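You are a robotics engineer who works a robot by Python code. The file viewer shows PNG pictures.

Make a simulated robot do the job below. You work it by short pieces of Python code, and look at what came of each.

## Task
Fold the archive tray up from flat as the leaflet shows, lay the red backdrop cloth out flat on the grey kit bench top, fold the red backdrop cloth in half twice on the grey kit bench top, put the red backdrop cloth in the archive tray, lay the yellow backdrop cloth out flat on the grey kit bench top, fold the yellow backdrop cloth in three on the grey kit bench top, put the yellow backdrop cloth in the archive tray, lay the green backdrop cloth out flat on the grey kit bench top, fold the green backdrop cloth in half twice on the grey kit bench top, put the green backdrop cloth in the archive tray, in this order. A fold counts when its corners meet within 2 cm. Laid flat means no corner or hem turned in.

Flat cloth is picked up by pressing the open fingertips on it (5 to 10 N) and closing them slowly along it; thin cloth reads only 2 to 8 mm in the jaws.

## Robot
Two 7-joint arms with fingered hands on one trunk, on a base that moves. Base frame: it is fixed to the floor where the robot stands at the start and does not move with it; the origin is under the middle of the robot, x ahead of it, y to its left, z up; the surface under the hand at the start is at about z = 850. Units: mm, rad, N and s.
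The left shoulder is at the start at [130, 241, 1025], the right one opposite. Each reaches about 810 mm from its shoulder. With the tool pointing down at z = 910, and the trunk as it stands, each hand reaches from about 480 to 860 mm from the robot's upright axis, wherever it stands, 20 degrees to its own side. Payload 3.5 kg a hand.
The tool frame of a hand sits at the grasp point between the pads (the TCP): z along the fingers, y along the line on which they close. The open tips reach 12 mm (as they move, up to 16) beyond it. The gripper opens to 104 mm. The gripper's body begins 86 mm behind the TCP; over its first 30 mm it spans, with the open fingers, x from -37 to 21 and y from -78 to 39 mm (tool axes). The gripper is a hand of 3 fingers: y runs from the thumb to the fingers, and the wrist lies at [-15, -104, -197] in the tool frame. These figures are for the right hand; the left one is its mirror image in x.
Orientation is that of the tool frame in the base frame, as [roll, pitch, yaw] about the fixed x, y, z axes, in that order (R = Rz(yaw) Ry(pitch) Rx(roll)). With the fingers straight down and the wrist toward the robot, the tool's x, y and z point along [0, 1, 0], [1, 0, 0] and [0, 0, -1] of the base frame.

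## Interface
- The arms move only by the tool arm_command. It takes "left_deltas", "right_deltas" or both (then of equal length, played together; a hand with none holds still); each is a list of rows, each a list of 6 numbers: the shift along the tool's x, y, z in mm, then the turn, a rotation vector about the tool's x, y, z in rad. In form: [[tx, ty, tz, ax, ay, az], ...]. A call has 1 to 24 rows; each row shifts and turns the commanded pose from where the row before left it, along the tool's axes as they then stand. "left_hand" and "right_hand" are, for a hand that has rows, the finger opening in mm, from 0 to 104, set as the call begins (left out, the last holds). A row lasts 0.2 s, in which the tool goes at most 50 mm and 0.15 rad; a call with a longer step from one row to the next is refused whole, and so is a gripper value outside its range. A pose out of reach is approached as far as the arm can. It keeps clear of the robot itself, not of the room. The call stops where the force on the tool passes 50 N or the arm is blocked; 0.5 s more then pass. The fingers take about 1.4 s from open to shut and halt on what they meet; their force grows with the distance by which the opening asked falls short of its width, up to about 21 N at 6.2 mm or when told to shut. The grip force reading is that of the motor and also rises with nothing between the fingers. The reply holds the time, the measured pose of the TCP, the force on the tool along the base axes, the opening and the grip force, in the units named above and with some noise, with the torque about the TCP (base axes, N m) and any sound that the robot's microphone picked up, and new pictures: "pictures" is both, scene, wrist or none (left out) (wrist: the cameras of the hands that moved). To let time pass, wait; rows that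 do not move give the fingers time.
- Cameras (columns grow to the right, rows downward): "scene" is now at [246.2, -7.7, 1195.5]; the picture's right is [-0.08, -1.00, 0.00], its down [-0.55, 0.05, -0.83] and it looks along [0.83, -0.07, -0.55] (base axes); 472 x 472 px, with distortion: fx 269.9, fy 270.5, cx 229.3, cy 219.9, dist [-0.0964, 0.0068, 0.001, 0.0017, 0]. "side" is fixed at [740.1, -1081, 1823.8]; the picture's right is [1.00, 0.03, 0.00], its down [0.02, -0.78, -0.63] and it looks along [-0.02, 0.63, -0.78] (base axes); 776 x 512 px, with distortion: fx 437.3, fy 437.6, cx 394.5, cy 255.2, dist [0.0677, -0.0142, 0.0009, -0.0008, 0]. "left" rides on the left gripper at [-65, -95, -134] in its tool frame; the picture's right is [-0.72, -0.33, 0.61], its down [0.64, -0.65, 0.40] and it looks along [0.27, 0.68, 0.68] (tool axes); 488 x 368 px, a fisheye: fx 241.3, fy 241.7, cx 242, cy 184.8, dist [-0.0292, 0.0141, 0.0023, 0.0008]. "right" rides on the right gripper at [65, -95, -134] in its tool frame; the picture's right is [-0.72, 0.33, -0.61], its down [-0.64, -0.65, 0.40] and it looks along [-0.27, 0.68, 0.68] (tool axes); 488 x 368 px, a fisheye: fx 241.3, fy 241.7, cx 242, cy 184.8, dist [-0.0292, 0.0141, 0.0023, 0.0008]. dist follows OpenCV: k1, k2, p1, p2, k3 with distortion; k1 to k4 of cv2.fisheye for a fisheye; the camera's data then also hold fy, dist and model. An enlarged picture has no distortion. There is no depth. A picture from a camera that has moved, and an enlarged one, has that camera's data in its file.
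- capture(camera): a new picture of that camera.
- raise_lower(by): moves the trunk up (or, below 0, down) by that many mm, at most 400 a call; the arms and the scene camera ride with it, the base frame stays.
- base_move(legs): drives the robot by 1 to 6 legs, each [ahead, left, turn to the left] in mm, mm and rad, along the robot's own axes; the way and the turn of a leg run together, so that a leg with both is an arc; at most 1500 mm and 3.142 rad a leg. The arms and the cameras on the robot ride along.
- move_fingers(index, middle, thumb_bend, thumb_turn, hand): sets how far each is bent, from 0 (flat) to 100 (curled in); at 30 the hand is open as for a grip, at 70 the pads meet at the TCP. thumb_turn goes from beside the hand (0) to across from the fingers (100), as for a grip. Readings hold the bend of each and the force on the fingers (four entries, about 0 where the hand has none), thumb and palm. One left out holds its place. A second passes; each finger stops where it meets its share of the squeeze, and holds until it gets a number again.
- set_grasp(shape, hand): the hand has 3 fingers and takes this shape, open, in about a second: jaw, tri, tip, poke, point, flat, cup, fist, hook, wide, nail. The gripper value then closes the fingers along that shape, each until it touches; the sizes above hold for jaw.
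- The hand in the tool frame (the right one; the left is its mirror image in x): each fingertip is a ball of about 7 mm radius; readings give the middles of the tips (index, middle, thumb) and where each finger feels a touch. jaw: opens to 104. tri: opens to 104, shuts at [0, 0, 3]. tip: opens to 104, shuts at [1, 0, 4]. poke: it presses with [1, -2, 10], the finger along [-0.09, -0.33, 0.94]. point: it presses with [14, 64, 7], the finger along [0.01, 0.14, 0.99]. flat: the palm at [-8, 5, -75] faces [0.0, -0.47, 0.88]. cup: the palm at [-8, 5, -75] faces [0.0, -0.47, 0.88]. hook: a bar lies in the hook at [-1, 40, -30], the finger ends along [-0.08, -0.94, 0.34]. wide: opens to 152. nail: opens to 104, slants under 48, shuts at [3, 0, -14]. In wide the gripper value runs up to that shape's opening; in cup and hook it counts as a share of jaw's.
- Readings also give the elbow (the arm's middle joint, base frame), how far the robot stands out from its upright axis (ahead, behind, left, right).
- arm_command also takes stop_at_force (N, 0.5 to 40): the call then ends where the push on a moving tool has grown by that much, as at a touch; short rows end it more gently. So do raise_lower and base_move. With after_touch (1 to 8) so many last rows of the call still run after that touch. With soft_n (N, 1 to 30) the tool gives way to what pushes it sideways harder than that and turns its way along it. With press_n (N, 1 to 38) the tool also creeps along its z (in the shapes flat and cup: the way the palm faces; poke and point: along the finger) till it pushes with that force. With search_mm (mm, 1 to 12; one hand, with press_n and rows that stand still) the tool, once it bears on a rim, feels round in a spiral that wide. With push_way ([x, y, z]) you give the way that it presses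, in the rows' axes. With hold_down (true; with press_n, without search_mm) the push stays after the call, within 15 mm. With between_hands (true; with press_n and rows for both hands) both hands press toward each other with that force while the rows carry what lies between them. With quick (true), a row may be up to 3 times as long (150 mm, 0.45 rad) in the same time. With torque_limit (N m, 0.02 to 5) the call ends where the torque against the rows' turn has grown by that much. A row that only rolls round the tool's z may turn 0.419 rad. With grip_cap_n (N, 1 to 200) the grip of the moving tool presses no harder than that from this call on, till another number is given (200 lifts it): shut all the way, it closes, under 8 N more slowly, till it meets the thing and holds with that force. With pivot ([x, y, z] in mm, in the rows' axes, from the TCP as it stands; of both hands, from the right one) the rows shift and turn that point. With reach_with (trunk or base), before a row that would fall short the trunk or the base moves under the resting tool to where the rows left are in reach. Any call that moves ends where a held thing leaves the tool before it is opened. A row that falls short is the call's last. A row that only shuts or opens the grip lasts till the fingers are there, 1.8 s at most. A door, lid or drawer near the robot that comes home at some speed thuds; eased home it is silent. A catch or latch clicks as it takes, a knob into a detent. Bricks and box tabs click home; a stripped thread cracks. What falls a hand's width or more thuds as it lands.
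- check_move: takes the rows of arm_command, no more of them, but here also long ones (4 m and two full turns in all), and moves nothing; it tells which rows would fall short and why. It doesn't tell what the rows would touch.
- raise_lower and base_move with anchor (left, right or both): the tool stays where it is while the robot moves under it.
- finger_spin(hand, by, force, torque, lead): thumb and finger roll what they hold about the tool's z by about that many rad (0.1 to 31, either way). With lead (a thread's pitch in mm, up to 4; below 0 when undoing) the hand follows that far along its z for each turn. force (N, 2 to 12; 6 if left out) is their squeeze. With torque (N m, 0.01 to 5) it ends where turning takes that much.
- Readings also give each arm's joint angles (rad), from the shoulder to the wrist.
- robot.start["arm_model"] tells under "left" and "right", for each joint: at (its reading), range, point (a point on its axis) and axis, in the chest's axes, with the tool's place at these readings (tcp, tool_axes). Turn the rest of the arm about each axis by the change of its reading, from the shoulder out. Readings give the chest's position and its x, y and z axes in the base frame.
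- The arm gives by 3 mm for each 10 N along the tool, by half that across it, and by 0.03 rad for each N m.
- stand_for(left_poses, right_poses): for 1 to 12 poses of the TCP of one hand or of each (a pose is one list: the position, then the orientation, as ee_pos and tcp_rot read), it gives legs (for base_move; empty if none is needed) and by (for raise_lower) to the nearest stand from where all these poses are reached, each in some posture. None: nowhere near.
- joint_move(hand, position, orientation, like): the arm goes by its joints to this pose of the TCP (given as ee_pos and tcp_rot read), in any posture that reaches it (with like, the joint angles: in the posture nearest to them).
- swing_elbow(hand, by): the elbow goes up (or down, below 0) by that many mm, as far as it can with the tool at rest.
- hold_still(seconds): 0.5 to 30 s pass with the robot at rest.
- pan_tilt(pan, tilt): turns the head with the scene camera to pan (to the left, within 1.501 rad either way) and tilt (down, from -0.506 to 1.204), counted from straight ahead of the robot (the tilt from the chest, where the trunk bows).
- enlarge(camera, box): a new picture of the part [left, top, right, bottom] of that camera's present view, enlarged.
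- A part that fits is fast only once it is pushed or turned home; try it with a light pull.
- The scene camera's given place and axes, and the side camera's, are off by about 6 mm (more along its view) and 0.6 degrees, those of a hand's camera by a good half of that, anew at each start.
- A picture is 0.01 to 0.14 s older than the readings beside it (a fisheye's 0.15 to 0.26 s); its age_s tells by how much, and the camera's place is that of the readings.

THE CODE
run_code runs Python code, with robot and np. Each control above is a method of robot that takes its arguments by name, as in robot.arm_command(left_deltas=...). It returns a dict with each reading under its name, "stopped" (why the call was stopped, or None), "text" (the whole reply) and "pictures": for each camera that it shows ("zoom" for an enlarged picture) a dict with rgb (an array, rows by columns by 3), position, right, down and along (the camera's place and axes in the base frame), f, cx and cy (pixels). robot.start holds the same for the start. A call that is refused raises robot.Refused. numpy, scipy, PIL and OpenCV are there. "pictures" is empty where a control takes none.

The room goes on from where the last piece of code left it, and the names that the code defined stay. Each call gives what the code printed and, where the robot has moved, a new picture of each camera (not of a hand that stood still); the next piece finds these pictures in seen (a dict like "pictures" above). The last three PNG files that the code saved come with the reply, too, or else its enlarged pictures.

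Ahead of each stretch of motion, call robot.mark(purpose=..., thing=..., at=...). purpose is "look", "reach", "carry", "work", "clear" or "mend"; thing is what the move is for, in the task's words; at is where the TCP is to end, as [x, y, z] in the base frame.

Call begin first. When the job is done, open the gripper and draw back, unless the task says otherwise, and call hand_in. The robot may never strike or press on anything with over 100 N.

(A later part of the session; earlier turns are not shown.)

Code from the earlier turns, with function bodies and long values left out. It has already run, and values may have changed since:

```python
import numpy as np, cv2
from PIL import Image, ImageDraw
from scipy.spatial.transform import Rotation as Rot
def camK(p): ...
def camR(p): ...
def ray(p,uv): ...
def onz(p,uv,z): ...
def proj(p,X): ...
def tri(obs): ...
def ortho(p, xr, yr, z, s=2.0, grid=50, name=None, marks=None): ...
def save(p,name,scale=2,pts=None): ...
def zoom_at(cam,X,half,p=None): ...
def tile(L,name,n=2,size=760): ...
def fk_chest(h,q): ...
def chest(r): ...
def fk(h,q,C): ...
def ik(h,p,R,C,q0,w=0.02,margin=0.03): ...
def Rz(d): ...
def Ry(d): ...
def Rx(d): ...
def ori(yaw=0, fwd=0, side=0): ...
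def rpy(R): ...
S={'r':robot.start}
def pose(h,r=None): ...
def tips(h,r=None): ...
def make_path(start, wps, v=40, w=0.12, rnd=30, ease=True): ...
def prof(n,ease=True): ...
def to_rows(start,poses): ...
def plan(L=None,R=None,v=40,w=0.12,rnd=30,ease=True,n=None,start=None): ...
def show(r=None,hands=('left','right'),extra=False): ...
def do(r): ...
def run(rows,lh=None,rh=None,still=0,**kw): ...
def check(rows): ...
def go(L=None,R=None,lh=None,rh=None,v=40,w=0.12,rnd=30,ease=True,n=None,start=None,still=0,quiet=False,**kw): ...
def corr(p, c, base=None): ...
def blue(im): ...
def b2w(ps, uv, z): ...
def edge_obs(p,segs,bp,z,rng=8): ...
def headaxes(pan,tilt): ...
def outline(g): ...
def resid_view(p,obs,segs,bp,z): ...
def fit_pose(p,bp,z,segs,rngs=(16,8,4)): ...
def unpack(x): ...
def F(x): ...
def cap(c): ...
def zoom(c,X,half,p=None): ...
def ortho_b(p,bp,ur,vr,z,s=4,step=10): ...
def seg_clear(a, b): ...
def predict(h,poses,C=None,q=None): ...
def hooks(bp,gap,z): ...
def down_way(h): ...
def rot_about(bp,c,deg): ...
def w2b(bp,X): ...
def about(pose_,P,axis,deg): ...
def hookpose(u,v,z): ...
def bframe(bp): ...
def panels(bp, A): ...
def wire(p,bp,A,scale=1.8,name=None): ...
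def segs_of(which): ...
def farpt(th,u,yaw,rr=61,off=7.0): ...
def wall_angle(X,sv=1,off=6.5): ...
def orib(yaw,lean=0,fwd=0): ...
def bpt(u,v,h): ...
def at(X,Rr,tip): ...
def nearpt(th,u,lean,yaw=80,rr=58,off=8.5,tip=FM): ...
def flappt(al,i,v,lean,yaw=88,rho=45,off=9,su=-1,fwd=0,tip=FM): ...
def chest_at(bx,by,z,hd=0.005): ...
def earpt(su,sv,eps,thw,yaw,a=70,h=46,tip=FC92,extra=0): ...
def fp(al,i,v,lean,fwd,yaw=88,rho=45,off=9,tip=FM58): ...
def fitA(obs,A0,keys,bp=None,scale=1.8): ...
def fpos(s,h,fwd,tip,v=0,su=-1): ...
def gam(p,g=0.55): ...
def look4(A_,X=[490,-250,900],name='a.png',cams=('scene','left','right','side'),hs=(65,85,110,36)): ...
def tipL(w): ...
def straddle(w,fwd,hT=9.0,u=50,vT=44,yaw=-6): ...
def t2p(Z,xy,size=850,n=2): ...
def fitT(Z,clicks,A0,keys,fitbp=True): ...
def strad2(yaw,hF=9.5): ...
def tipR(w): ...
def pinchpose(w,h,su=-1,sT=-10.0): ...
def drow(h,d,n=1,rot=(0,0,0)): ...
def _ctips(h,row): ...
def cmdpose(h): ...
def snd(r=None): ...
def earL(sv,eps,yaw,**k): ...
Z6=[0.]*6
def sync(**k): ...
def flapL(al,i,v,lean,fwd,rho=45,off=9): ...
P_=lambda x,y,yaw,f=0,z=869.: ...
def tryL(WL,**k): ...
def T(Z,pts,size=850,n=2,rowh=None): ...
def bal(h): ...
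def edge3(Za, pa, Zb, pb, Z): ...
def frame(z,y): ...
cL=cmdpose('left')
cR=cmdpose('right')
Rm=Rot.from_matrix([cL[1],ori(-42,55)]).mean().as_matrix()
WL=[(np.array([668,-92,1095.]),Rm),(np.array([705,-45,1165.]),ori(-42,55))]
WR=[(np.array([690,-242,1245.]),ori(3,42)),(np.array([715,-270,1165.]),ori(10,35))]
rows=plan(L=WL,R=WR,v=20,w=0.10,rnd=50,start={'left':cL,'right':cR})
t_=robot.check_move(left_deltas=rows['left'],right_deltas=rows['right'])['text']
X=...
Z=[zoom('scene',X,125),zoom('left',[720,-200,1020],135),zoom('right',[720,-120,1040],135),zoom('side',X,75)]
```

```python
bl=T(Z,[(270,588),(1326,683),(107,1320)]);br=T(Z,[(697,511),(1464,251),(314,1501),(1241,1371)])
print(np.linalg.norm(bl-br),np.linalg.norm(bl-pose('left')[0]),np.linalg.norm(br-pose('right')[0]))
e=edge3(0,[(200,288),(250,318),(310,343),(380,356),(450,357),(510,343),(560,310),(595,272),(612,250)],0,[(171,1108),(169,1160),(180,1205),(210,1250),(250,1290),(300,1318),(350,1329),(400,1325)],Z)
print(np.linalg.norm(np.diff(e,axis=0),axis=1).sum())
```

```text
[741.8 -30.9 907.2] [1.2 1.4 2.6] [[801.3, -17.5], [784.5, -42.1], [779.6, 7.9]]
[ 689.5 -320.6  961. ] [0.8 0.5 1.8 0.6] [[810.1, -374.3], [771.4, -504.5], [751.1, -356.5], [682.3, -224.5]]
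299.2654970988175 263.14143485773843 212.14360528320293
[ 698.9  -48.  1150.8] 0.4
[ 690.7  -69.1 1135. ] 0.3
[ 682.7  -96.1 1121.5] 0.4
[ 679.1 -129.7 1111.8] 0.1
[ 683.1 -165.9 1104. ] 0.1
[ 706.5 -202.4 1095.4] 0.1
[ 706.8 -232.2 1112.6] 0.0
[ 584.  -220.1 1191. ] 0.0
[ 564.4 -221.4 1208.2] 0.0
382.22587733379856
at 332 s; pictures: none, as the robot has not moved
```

```python
robot.mark(purpose='work',thing='red backdrop cloth',at=[482,-24,866])
do(robot.raise_lower(by=95,anchor='both'));show(S['r'],extra=True)
cL=cmdpose('left');cR=cmdpose('right')
Ls=[(748,-28,1128,-40,48),(692,-25,1075,-38,40),(620,-24,1000,-35,30),(550,-24,920,-32,18),(505,-24,878,-30,10),(482,-24,865,-30,6)]
Rs=[(752,-286,1080,8,28),(702,-288,1030,6,22),(640,-288,968,4,14),(580,-288,905,2,6),(542,-288,874,0,1),(521,-288,864,0,0)]
mk=lambda L:[(np.array(l[:3],float),ori(*l[3:])) for l in L]
WL=mk(Ls);WR=mk(Rs)
predict('left',WL);predict('right',WR)
def lock(WL,WR,ns,cL,cR,ease=True):
    # both hands pass their waypoints together: cubic spline through them, ns rows per leg
    from scipy.interpolate import PchipInterpolator
    from scipy.spatial.transform import RotationSpline
    out={};tk=np.r_[0,np.cumsum(ns)];N=int(round(tk[-1]));ts=np.linspace(0,tk[-1],N+1)
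    for h,Wp,c0 in (('left',WL,cL),('right',WR,cR)):
        if Wp is None: continue
        Ps=np.array([c0[0]]+[w_[0] for w_ in Wp]);Rs_=Rot.from_matrix([c0[1]]+[w_[1] for w_ in Wp])
        rv=(Rs_[0].inv()*Rs_).as_rotvec()
        f=PchipInterpolator(tk,Ps);g_=PchipInterpolator(tk,rv)
        P=f(ts);Q=(Rs_[0]*Rot.from_rotvec(g_(ts))).as_matrix()
        out[h]=[list(Q[i].T@(P[i+1]-P[i]))+list(Rot.from_matrix(Q[i].T@Q[i+1]).as_rotvec()) for i in range(N)]
    return out
def chk(rows):
    n=len(next(iter(rows.values())))
    mx=[(round(max(np.linalg.norm(r_[:3]) for r_ in v_),1),round(max(np.linalg.norm(r_[3:]) for r_ in v_),3)) for v_ in rows.values()]
    if n>24:
        k=int(np.ceil(n/24));rr={}
        for h,v_ in rows.items():
            rr[h]=[]
            for i in range(0,n,k):
                Q=np.eye(3);p=np.zeros(3)
                for r_ in v_[i:i+k]: p=p+Q@r_[:3];Q=Q@Rot.from_rotvec(r_[3:]).as_matrix()
                rr[h].append(list(p)+list(Rot.from_matrix(Q).as_rotvec()))
    else: rr=rows
    t=robot.check_move(**{h+'_deltas':[[float(x) for x in r_] for r_ in v_] for h,v_ in rr.items()})['text'];print(n,'rows',mx,t);return 'every row' in t
rows=lock(WL,WR,[4,3,4,4,3,3],cL,cR);chk(rows)
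```

```text
t 334.0 stopped: None base [95.4, -116.8, 0.001]
  left [ 706.6  -44.9 1167.2] z [ 0.6 -0.6 -0.6] y [ 0.4 -0.4  0.8] F [-0.6, -0.1, 0.2] w 0.0 g 21.1 ff [0.0, 0.0, 0.0, 0.0, 0.0, 0.1]
    q [1.613, 0.812, -1.714, 1.768, -0.785, -0.302, 2.304] elbow [372.0, 325.6, 1242.4] tips [[703.6, -51.2, 1165.5], [716.7, -37.0, 1164.9], [710.5, -42.9, 1166.2]]
  right [ 712.9 -270.2 1163.9] z [ 0.6  0.1 -0.8] y [0.8 0.1 0.6] F [0.3, -0.2, -0.5] w 4.2 g 21.3 ff [0.0, 0.1, 0.0, 0.1, 0.0, 0.0]
    q [1.03, 0.578, -0.702, 1.941, 0.323, -1.21, 0.719] elbow [374.1, -507.0, 1119.8] tips [[718.7, -261.1, 1166.3], [723.5, -279.4, 1166.1], [708.3, -267.7, 1158.9]]
left [ 748.  -28. 1128.] err 0.0 0.0 q [1.61, 0.73, -1.75, 1.56, -0.77, -0.18, 2.32] elbow [ 387.   304.2 1240.4] wrist [ 591.9  122.7 1182.3] leaflet 468
left [ 692.  -25. 1075.] err 0.0 0.0 q [1.79, 0.76, -2.07, 1.8, -0.48, -0.38, 2.16] elbow [ 379.3  313.9 1273.4] wrist [ 538.4  114.3 1158.9] leaflet 459
left [ 620.  -24. 1000.] err 0.0 0.0 q [1.82, 0.73, -2.27, 2.02, -0.29, -0.62, 2.03] elbow [ 382.9  309.1 1276.5] wrist [ 473.8   96.9 1118.6] leaflet 456
left [550. -24. 920.] err 0.0 0.0 q [1.74, 0.63, -2.38, 2.12, -0.13, -0.82, 1.97] elbow [ 400.7  285.2 1257.3] wrist [ 422.1   73.8 1075.3] leaflet 454
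left [505. -24. 878.] err 0.0 0.0 q [1.68, 0.55, -2.42, 2.15, -0.02, -0.92, 1.95] elbow [ 412.   265.  1241.1] wrist [ 393.8   57.7 1054.1] leaflet 452
left [482. -24. 865.] err 0.0 0.0 q [1.67, 0.52, -2.44, 2.17, 0.04, -0.94, 1.94] elbow [ 416.4  256.1 1237.7] wrist [ 381.8   51.4 1050.2] leaflet 451
right [ 752. -286. 1080.] err 0.0 0.0 q [0.98, 0.53, -0.75, 1.69, 0.32, -1.07, 0.68] elbow [ 371.  -494.4 1104.1] wrist [ 571.1 -326.7 1205.1] leaflet 151
right [ 702. -288. 1030.] err 0.0 0.0 q [0.86, 0.58, -0.77, 1.84, 0.28, -1.19, 0.76] elbow [ 345.9 -507.3 1082.8] wrist [ 533.8 -320.9 1173.7] leaflet 162
right [ 640. -288.  968.] err 0.0 0.0 q [0.72, 0.62, -0.8, 1.97, 0.25, -1.3, 0.85] elbow [ 315.4 -517.7 1061.2] wrist [ 492.3 -313.5 1134.1] leaflet 174
right [ 580. -288.  905.] err 0.0 0.0 q [0.58, 0.65, -0.84, 2.03, 0.22, -1.35, 0.93] elbow [ 284.5 -523.3 1042.6] wrist [ 456.1 -307.5 1090.2] leaflet 178
right [ 542. -288.  874.] err 0.0 0.0 q [0.51, 0.66, -0.86, 2.07, 0.2, -1.4, 0.99] elbow [ 267.1 -524.8 1033.5] wrist [ 434.1 -303.2 1069.4] leaflet 182
right [ 521. -288.  864.] err 0.0 0.0 q [0.46, 0.68, -0.88, 2.11, 0.18, -1.41, 1.01] elbow [ 254.9 -529.6 1030.9] wrist [ 416.5 -303.2 1061.2] leaflet 182
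21 rows [(np.float64(29.6), np.float64(0.056)), (np.float64(31.0), np.float64(0.038))] every row is in reach
left fingertips at the last pose, as now bent (base frame): [[479.0, -29.0, 862.0], [487.0, -12.0, 862.0], [484.0, -21.0, 863.0]]
right fingertips at the last pose, as now bent (base frame): [[528.0, -280.0, 861.0], [529.0, -299.0, 861.0], [515.0, -285.0, 863.0]]
at 334 s; pictures: scene, side
```

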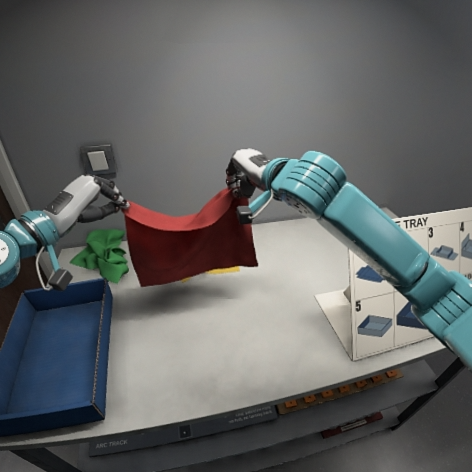

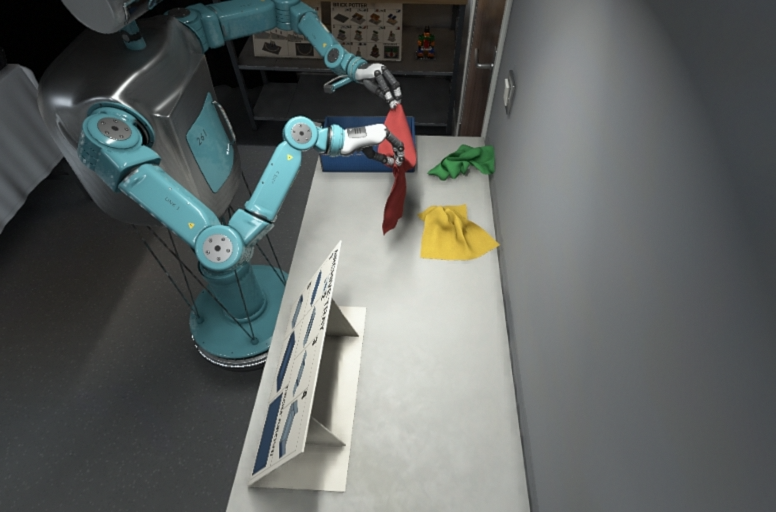

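```python
Ls[0]=(748,-28,1120,-40,48);Ls[1]=(684,-25,1083,-38,40);Ls[2]=(614,-24,1008,-35,30)
Rs[0]=(756,-286,1072,8,28);Rs[1]=(694,-288,1037,6,22);Rs[2]=(636,-288,973,4,14)
rows=lock(mk(Ls),mk(Rs),[5,4,4,4,3,3],cL,cR)
if chk(rows):
    run(rows);show(S['r'],extra=True)
def top(xr=(430,800),yr=(-380,60),name='b.png',marks=None,cams=('side','scene'),z=852,s=2.2):
    C_=np.array([np.mean(xr),np.mean(yr),851]);ims=[];ZZ=[]
    for c in cams:
        p=cap(c);uv=proj(p,[[x,y,851] for x in xr for y in yr]);cc=proj(p,C_)[0]
        H,W_=p['rgb'].shape[:2]
        if c=='side': half=max(np.abs(uv[:,1]-cc[1]).max(),np.abs(uv[:,0]-cc[0]).max()*H/W_)
        else: half=np.abs(uv-cc).max()
        zz_=zoom(c,C_,min(half,min(H,W_)/2-1),p);ZZ.append(zz_)
        ortho(gam(zz_,0.8),xr,yr,z,s,50,name,marks);ims.append(np.array(Image.open(name)))
    Image.fromarray(np.hstack(ims)).save(name);return ZZ
ZZ=top()
```

```text
23 rows [(np.float64(28.7), np.float64(0.056)), (np.float64(29.9), np.float64(0.037))] every row is in reach
left fingertips at the last pose, as now bent (base frame): [[479.0, -29.0, 862.0], [487.0, -12.0, 862.0], [484.0, -20.0, 863.0]]
right fingertips at the last pose, as now bent (base frame): [[528.0, -280.0, 861.0], [529.0, -299.0, 861.0], [515.0, -285.0, 863.0]]
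t 339.1 stopped: None base [95.4, -116.8, 0.001]
  left [480.2 -23.9 866.7] z [ 0.1 -0.1 -1. ] y [ 0.9 -0.5  0.1] F [0.9, -0.2, 0.3] w 0.0 g 20.6 ff [0.0, 0.0, 0.1, 0.0, 0.0, 0.0]
    q [1.457, 0.668, -2.187, 2.161, 0.086, -0.953, 1.656] elbow [386.1, 292.5, 1195.6] tips [[478.3, -29.8, 862.0], [486.3, -12.9, 863.5], [483.3, -22.3, 864.5]]
  right [ 520.2 -288.   866.3] z [ 0.  0. -1.] y [1. 0. 0.] F [0.5, 0.6, 1.7] w 4.1 g 21.0 ff [0.1, 0.1, 0.0, 0.0, 0.0, 0.1]
    q [0.44, 0.665, -0.859, 2.098, 0.169, -1.395, 0.997] elbow [248.6, -527.7, 1032.2] tips [[527.5, -280.0, 864.1], [528.6, -299.5, 861.8], [514.0, -284.7, 864.6]]
   left joints allow a turn about the tool's z of : [5.76, -1.92]
   right joints allow a turn about the tool's z of : [1.222, -4.014]
at 339 s; pictures: scene, right, left, side, b.png
```

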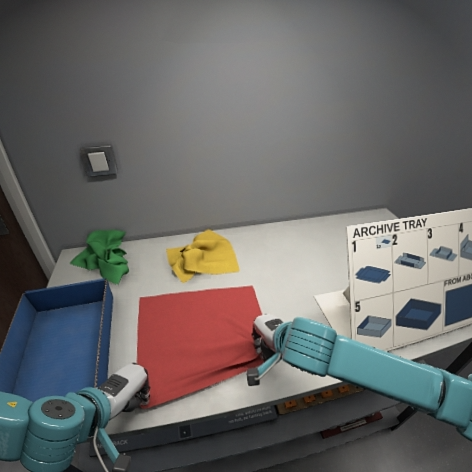

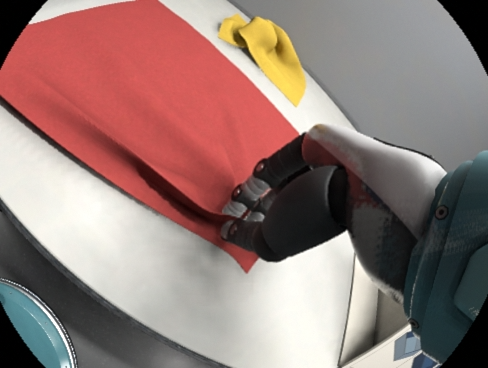

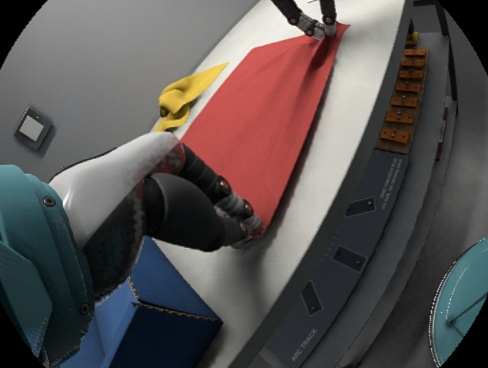

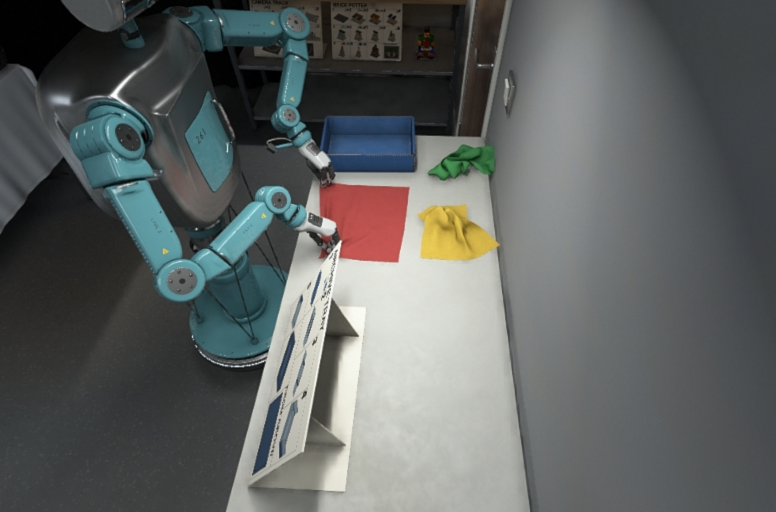

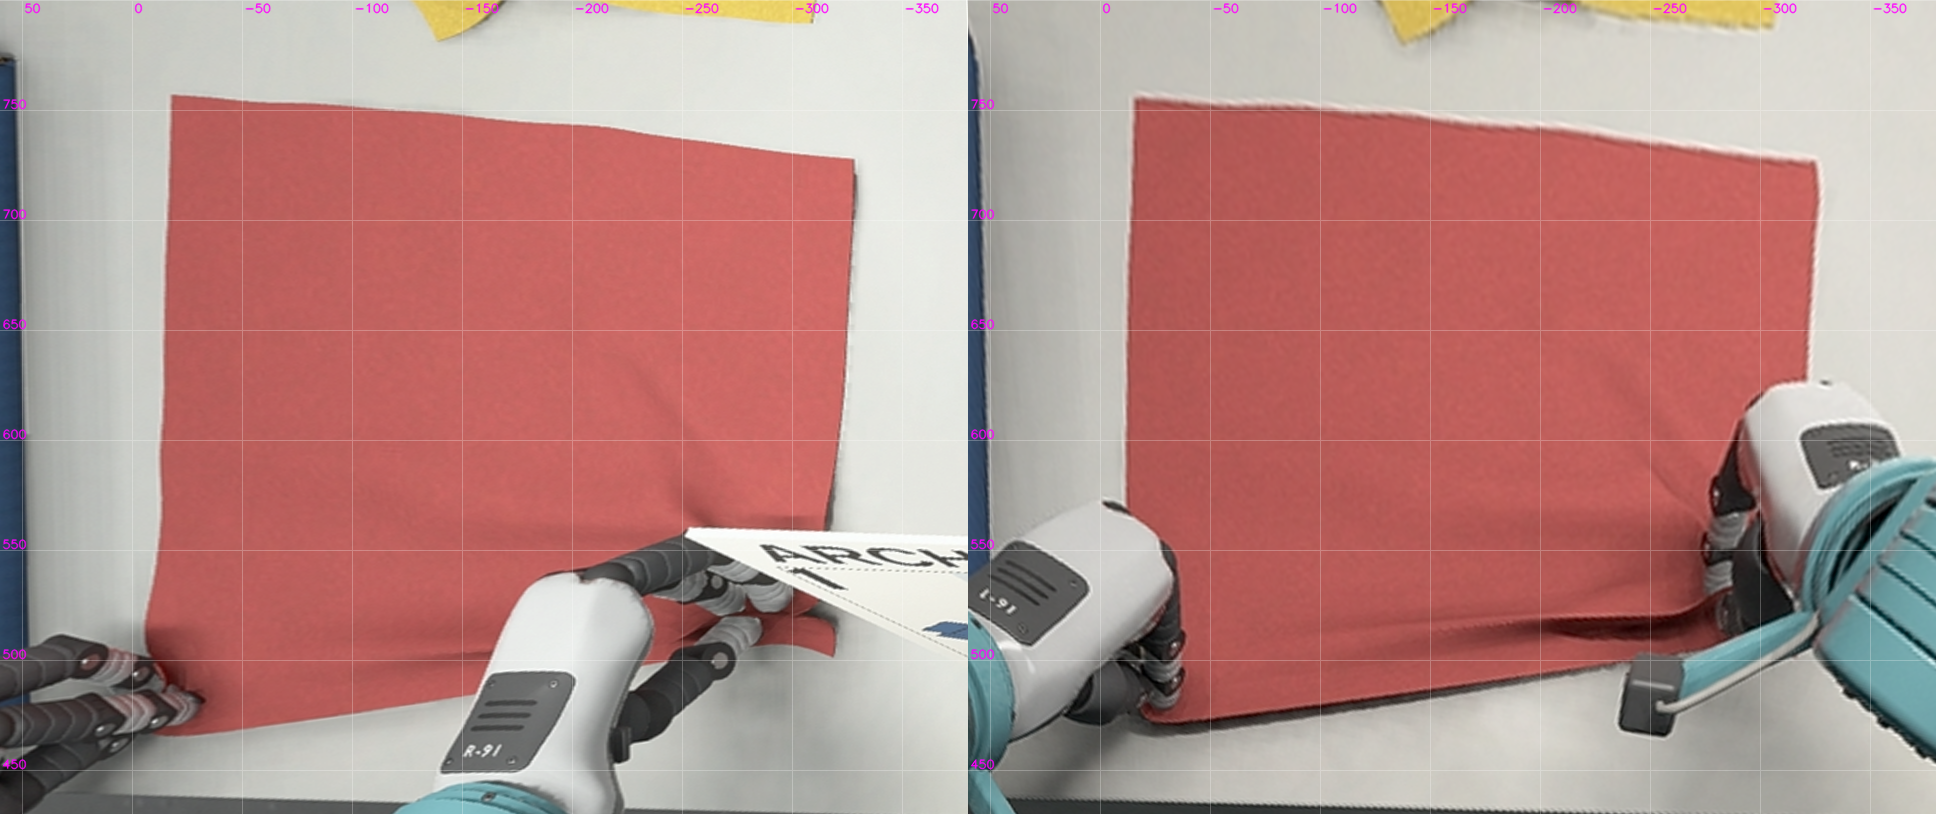

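```python
cL=cmdpose('left');cR=cmdpose('right')
rows=lock([(np.array([462,-22,865.]),ori(-30,6))],None,[3],cL,cR);run(rows)
cL=(np.array([462,-22,865.]),ori(-30,6))
robot.mark(purpose='clear',thing='red backdrop cloth',at=[600,-38,960])
WL=mk([(458,-21,867,-30,6),(446,-17,878,-30,6),(452,-24,925,-24,4),(520,-34,975,-12,2)])
WR=mk([(512,-288,865,0,0),(498,-289,867,0,0),(498,-290,915,0,0),(540,-296,975,0,0)])
rows=lock(WL,WR,[2,3,3,4],cL,cR)
if chk(rows): run(rows,lh=56,rh=56);show(S['r'],extra=True)
ZZ=top()
```

```text
12 rows [(np.float64(26.9), np.float64(0.06)), (np.float64(21.6), np.float64(0.0))] every row is in reach
left fingertips at the last pose, as now bent (base frame): [[520.0, -40.0, 971.0], [522.0, -21.0, 972.0], [522.0, -31.0, 973.0]]
right fingertips at the last pose, as now bent (base frame): [[547.0, -287.0, 972.0], [548.0, -307.0, 971.0], [534.0, -293.0, 974.0]]
t 343.5 stopped: None base [95.3, -116.8, 0.001]
  left [519.6 -33.  973.3] z [ 0. -0. -1.] y [ 1.  -0.2  0. ] F [0.8, 0.5, -0.5] w 56.6 g 0.0 ff [0.1, 0.0, 0.0, 0.0, 0.1, 0.0]
    q [1.693, 0.592, -1.953, 2.227, 0.653, -1.26, 1.674] elbow [411.4, 270.8, 1255.5] tips [[554.0, -46.1, 969.9], [556.2, -29.4, 970.3], [483.6, -26.5, 968.6]]
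  right [ 540.4 -296.8  975.9] z [ 0.  0. -1.] y [1. 0. 0.] F [0.2, -1.0, 0.7] w 55.2 g 0.1 ff [0.0, 0.0, 0.0, 0.0, 0.1, 0.0]
    q [0.654, 0.663, -0.723, 2.243, 0.422, -1.695, 0.927] elbow [297.8, -527.7, 1061.3] tips [[574.7, -290.4, 972.2], [575.0, -307.9, 972.4], [502.8, -296.7, 972.6]]
   left joints allow a turn about the tool's z of : [0.873, -1.571]
   right joints allow a turn about the tool's z of : [0.524, -4.014]
at 344 s; pictures: scene, right, left, side, b.png
```

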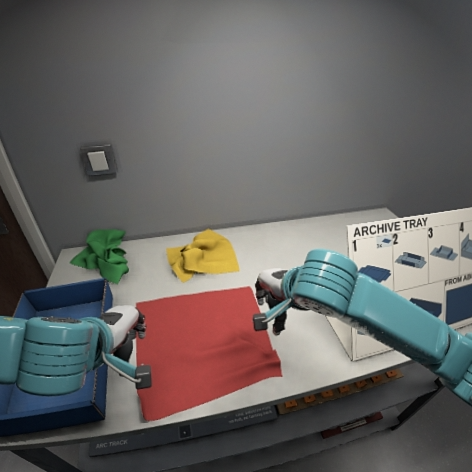

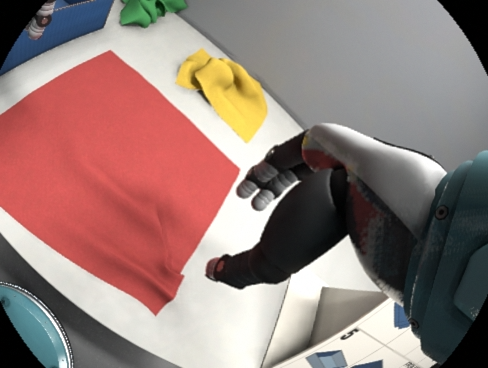

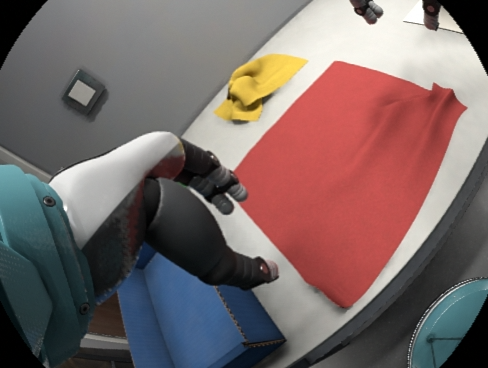

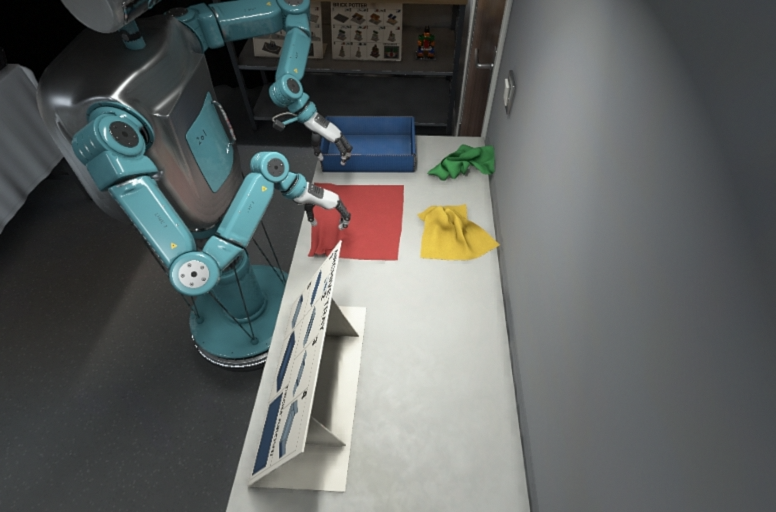

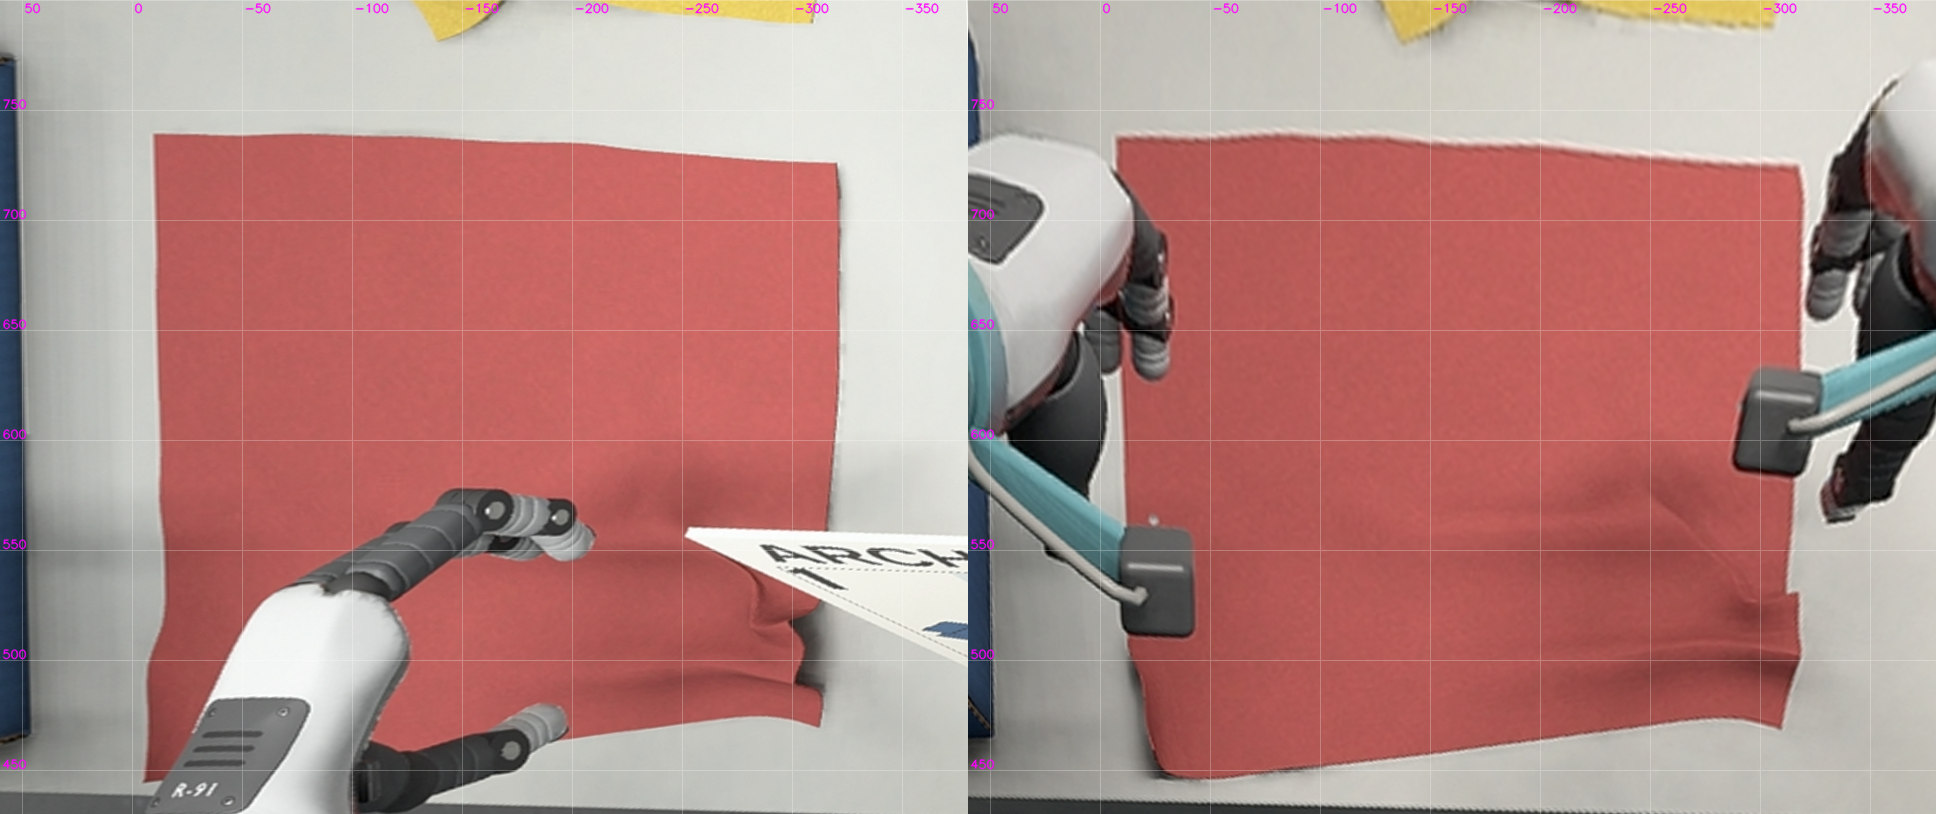

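```python
Z=[zoom('left',[465,-25,855],45),zoom('right',[500,-295,855],45),zoom('right',[465,-25,855],25),zoom('left',[500,-295,855],28)]
tile([gam(z,0.7) for z in Z],'a.png',2,850)
```

```text
at 344 s; pictures: a.png
```

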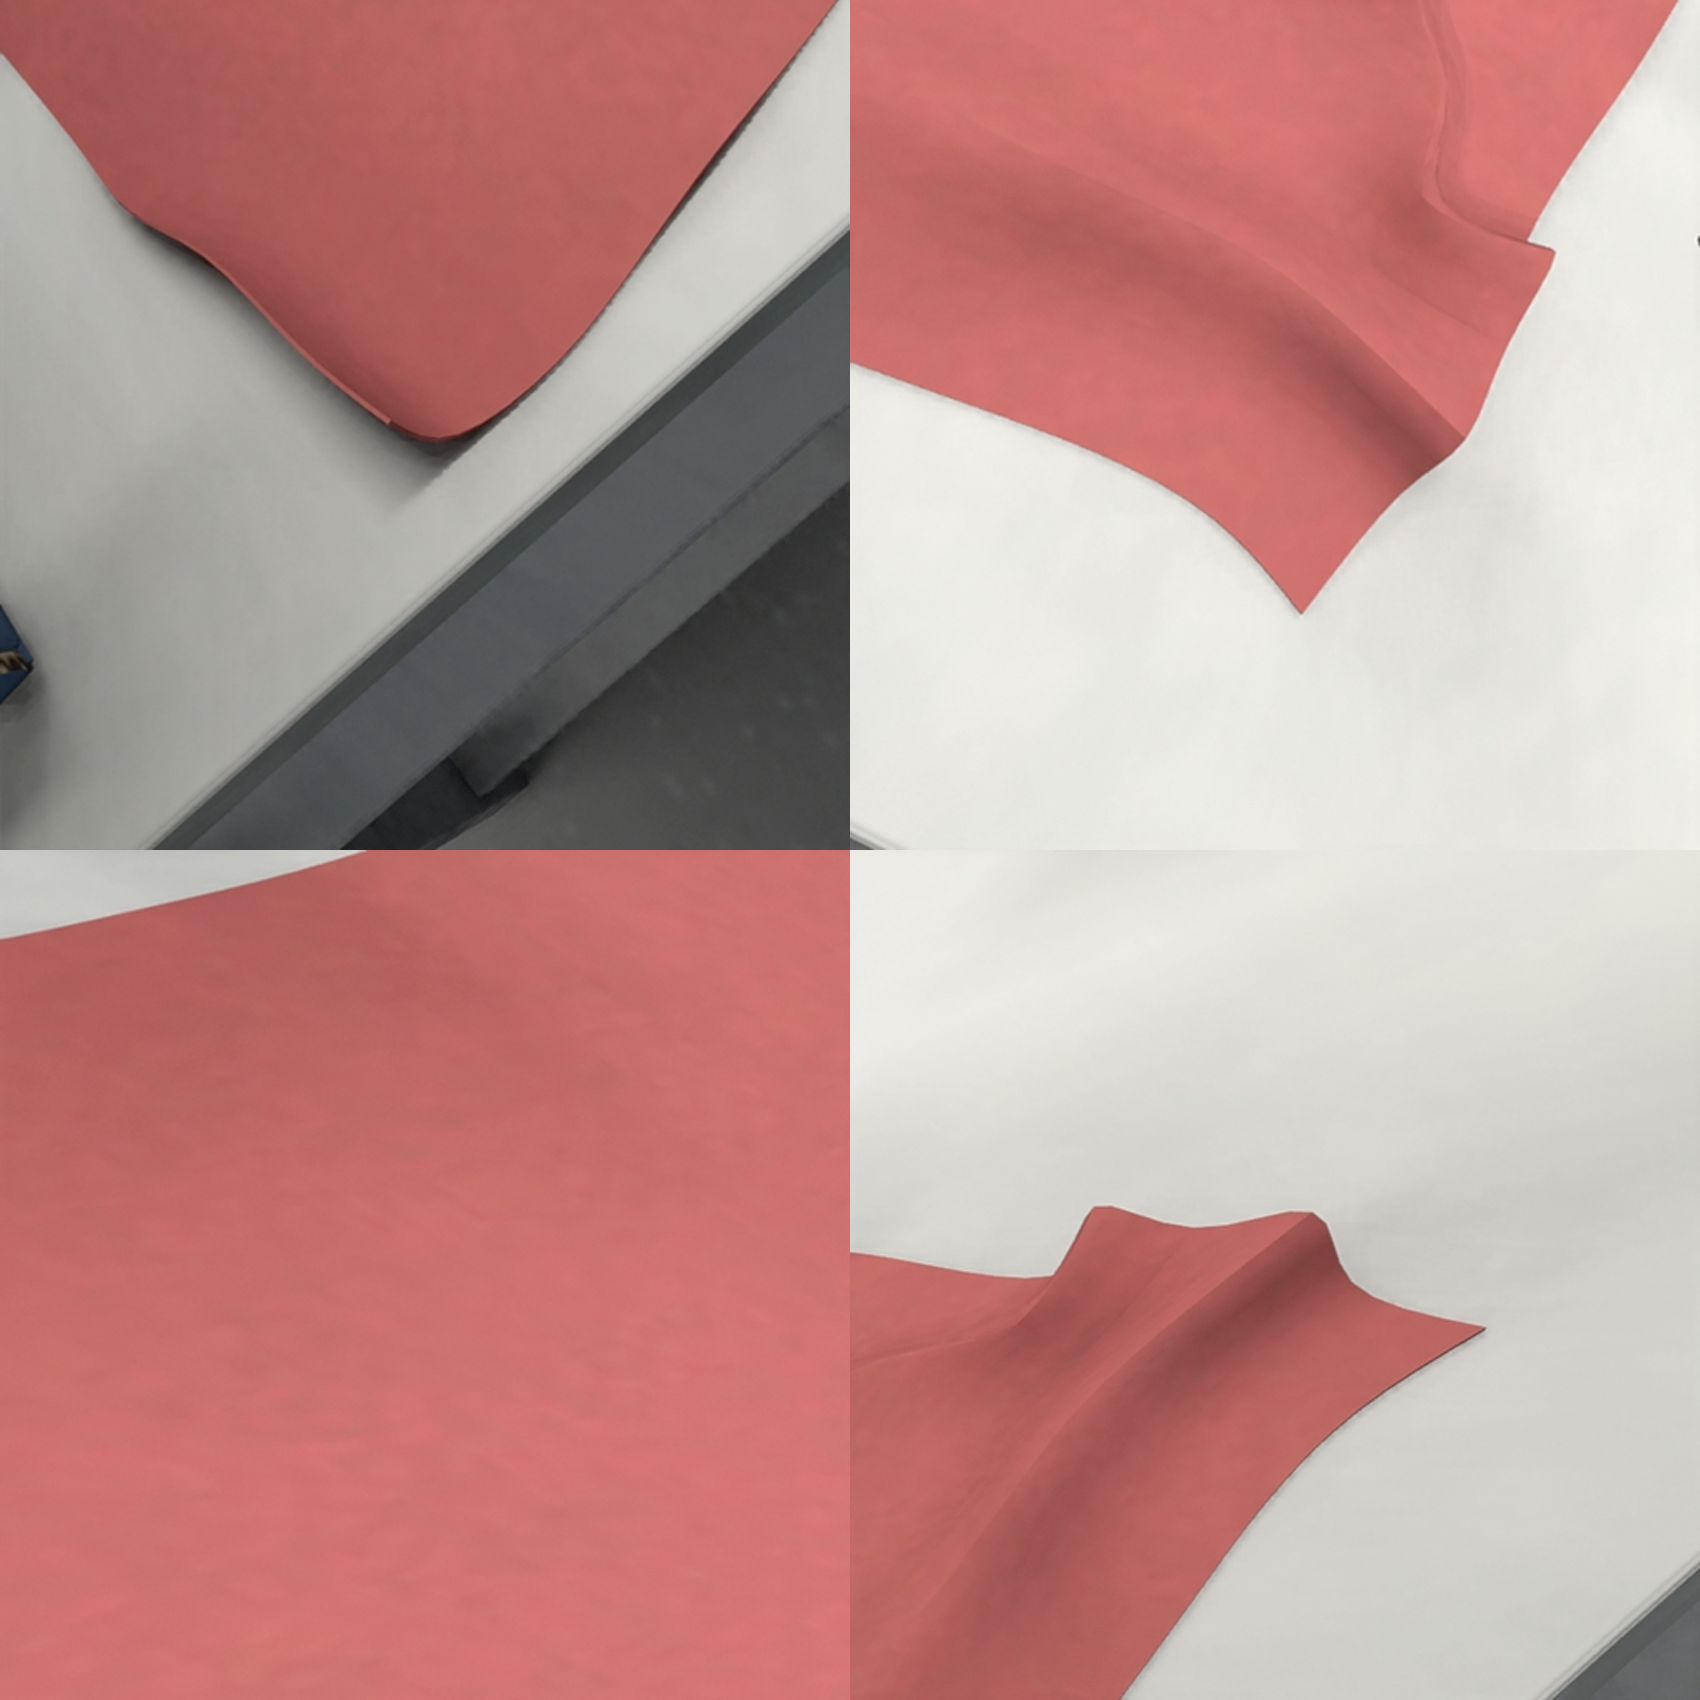

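```python
Z=[zoom('left',[465,-25,855],45),zoom('right',[500,-295,855],45),zoom('scene',[465,-25,855],25),zoom('side',[470,-25,855],14)]
tile([gam(z,0.7) for z in Z],'a.png',2,850)
Z2=[zoom('left',[500,-295,855],28),zoom('right',[500,-295,855],45),zoom('scene',[500,-295,855],25),zoom('side',[500,-295,855],16)]
tile([gam(z,0.7) for z in Z2],'b.png',2,850)
```

```text
at 344 s; pictures: a.png, b.png
```

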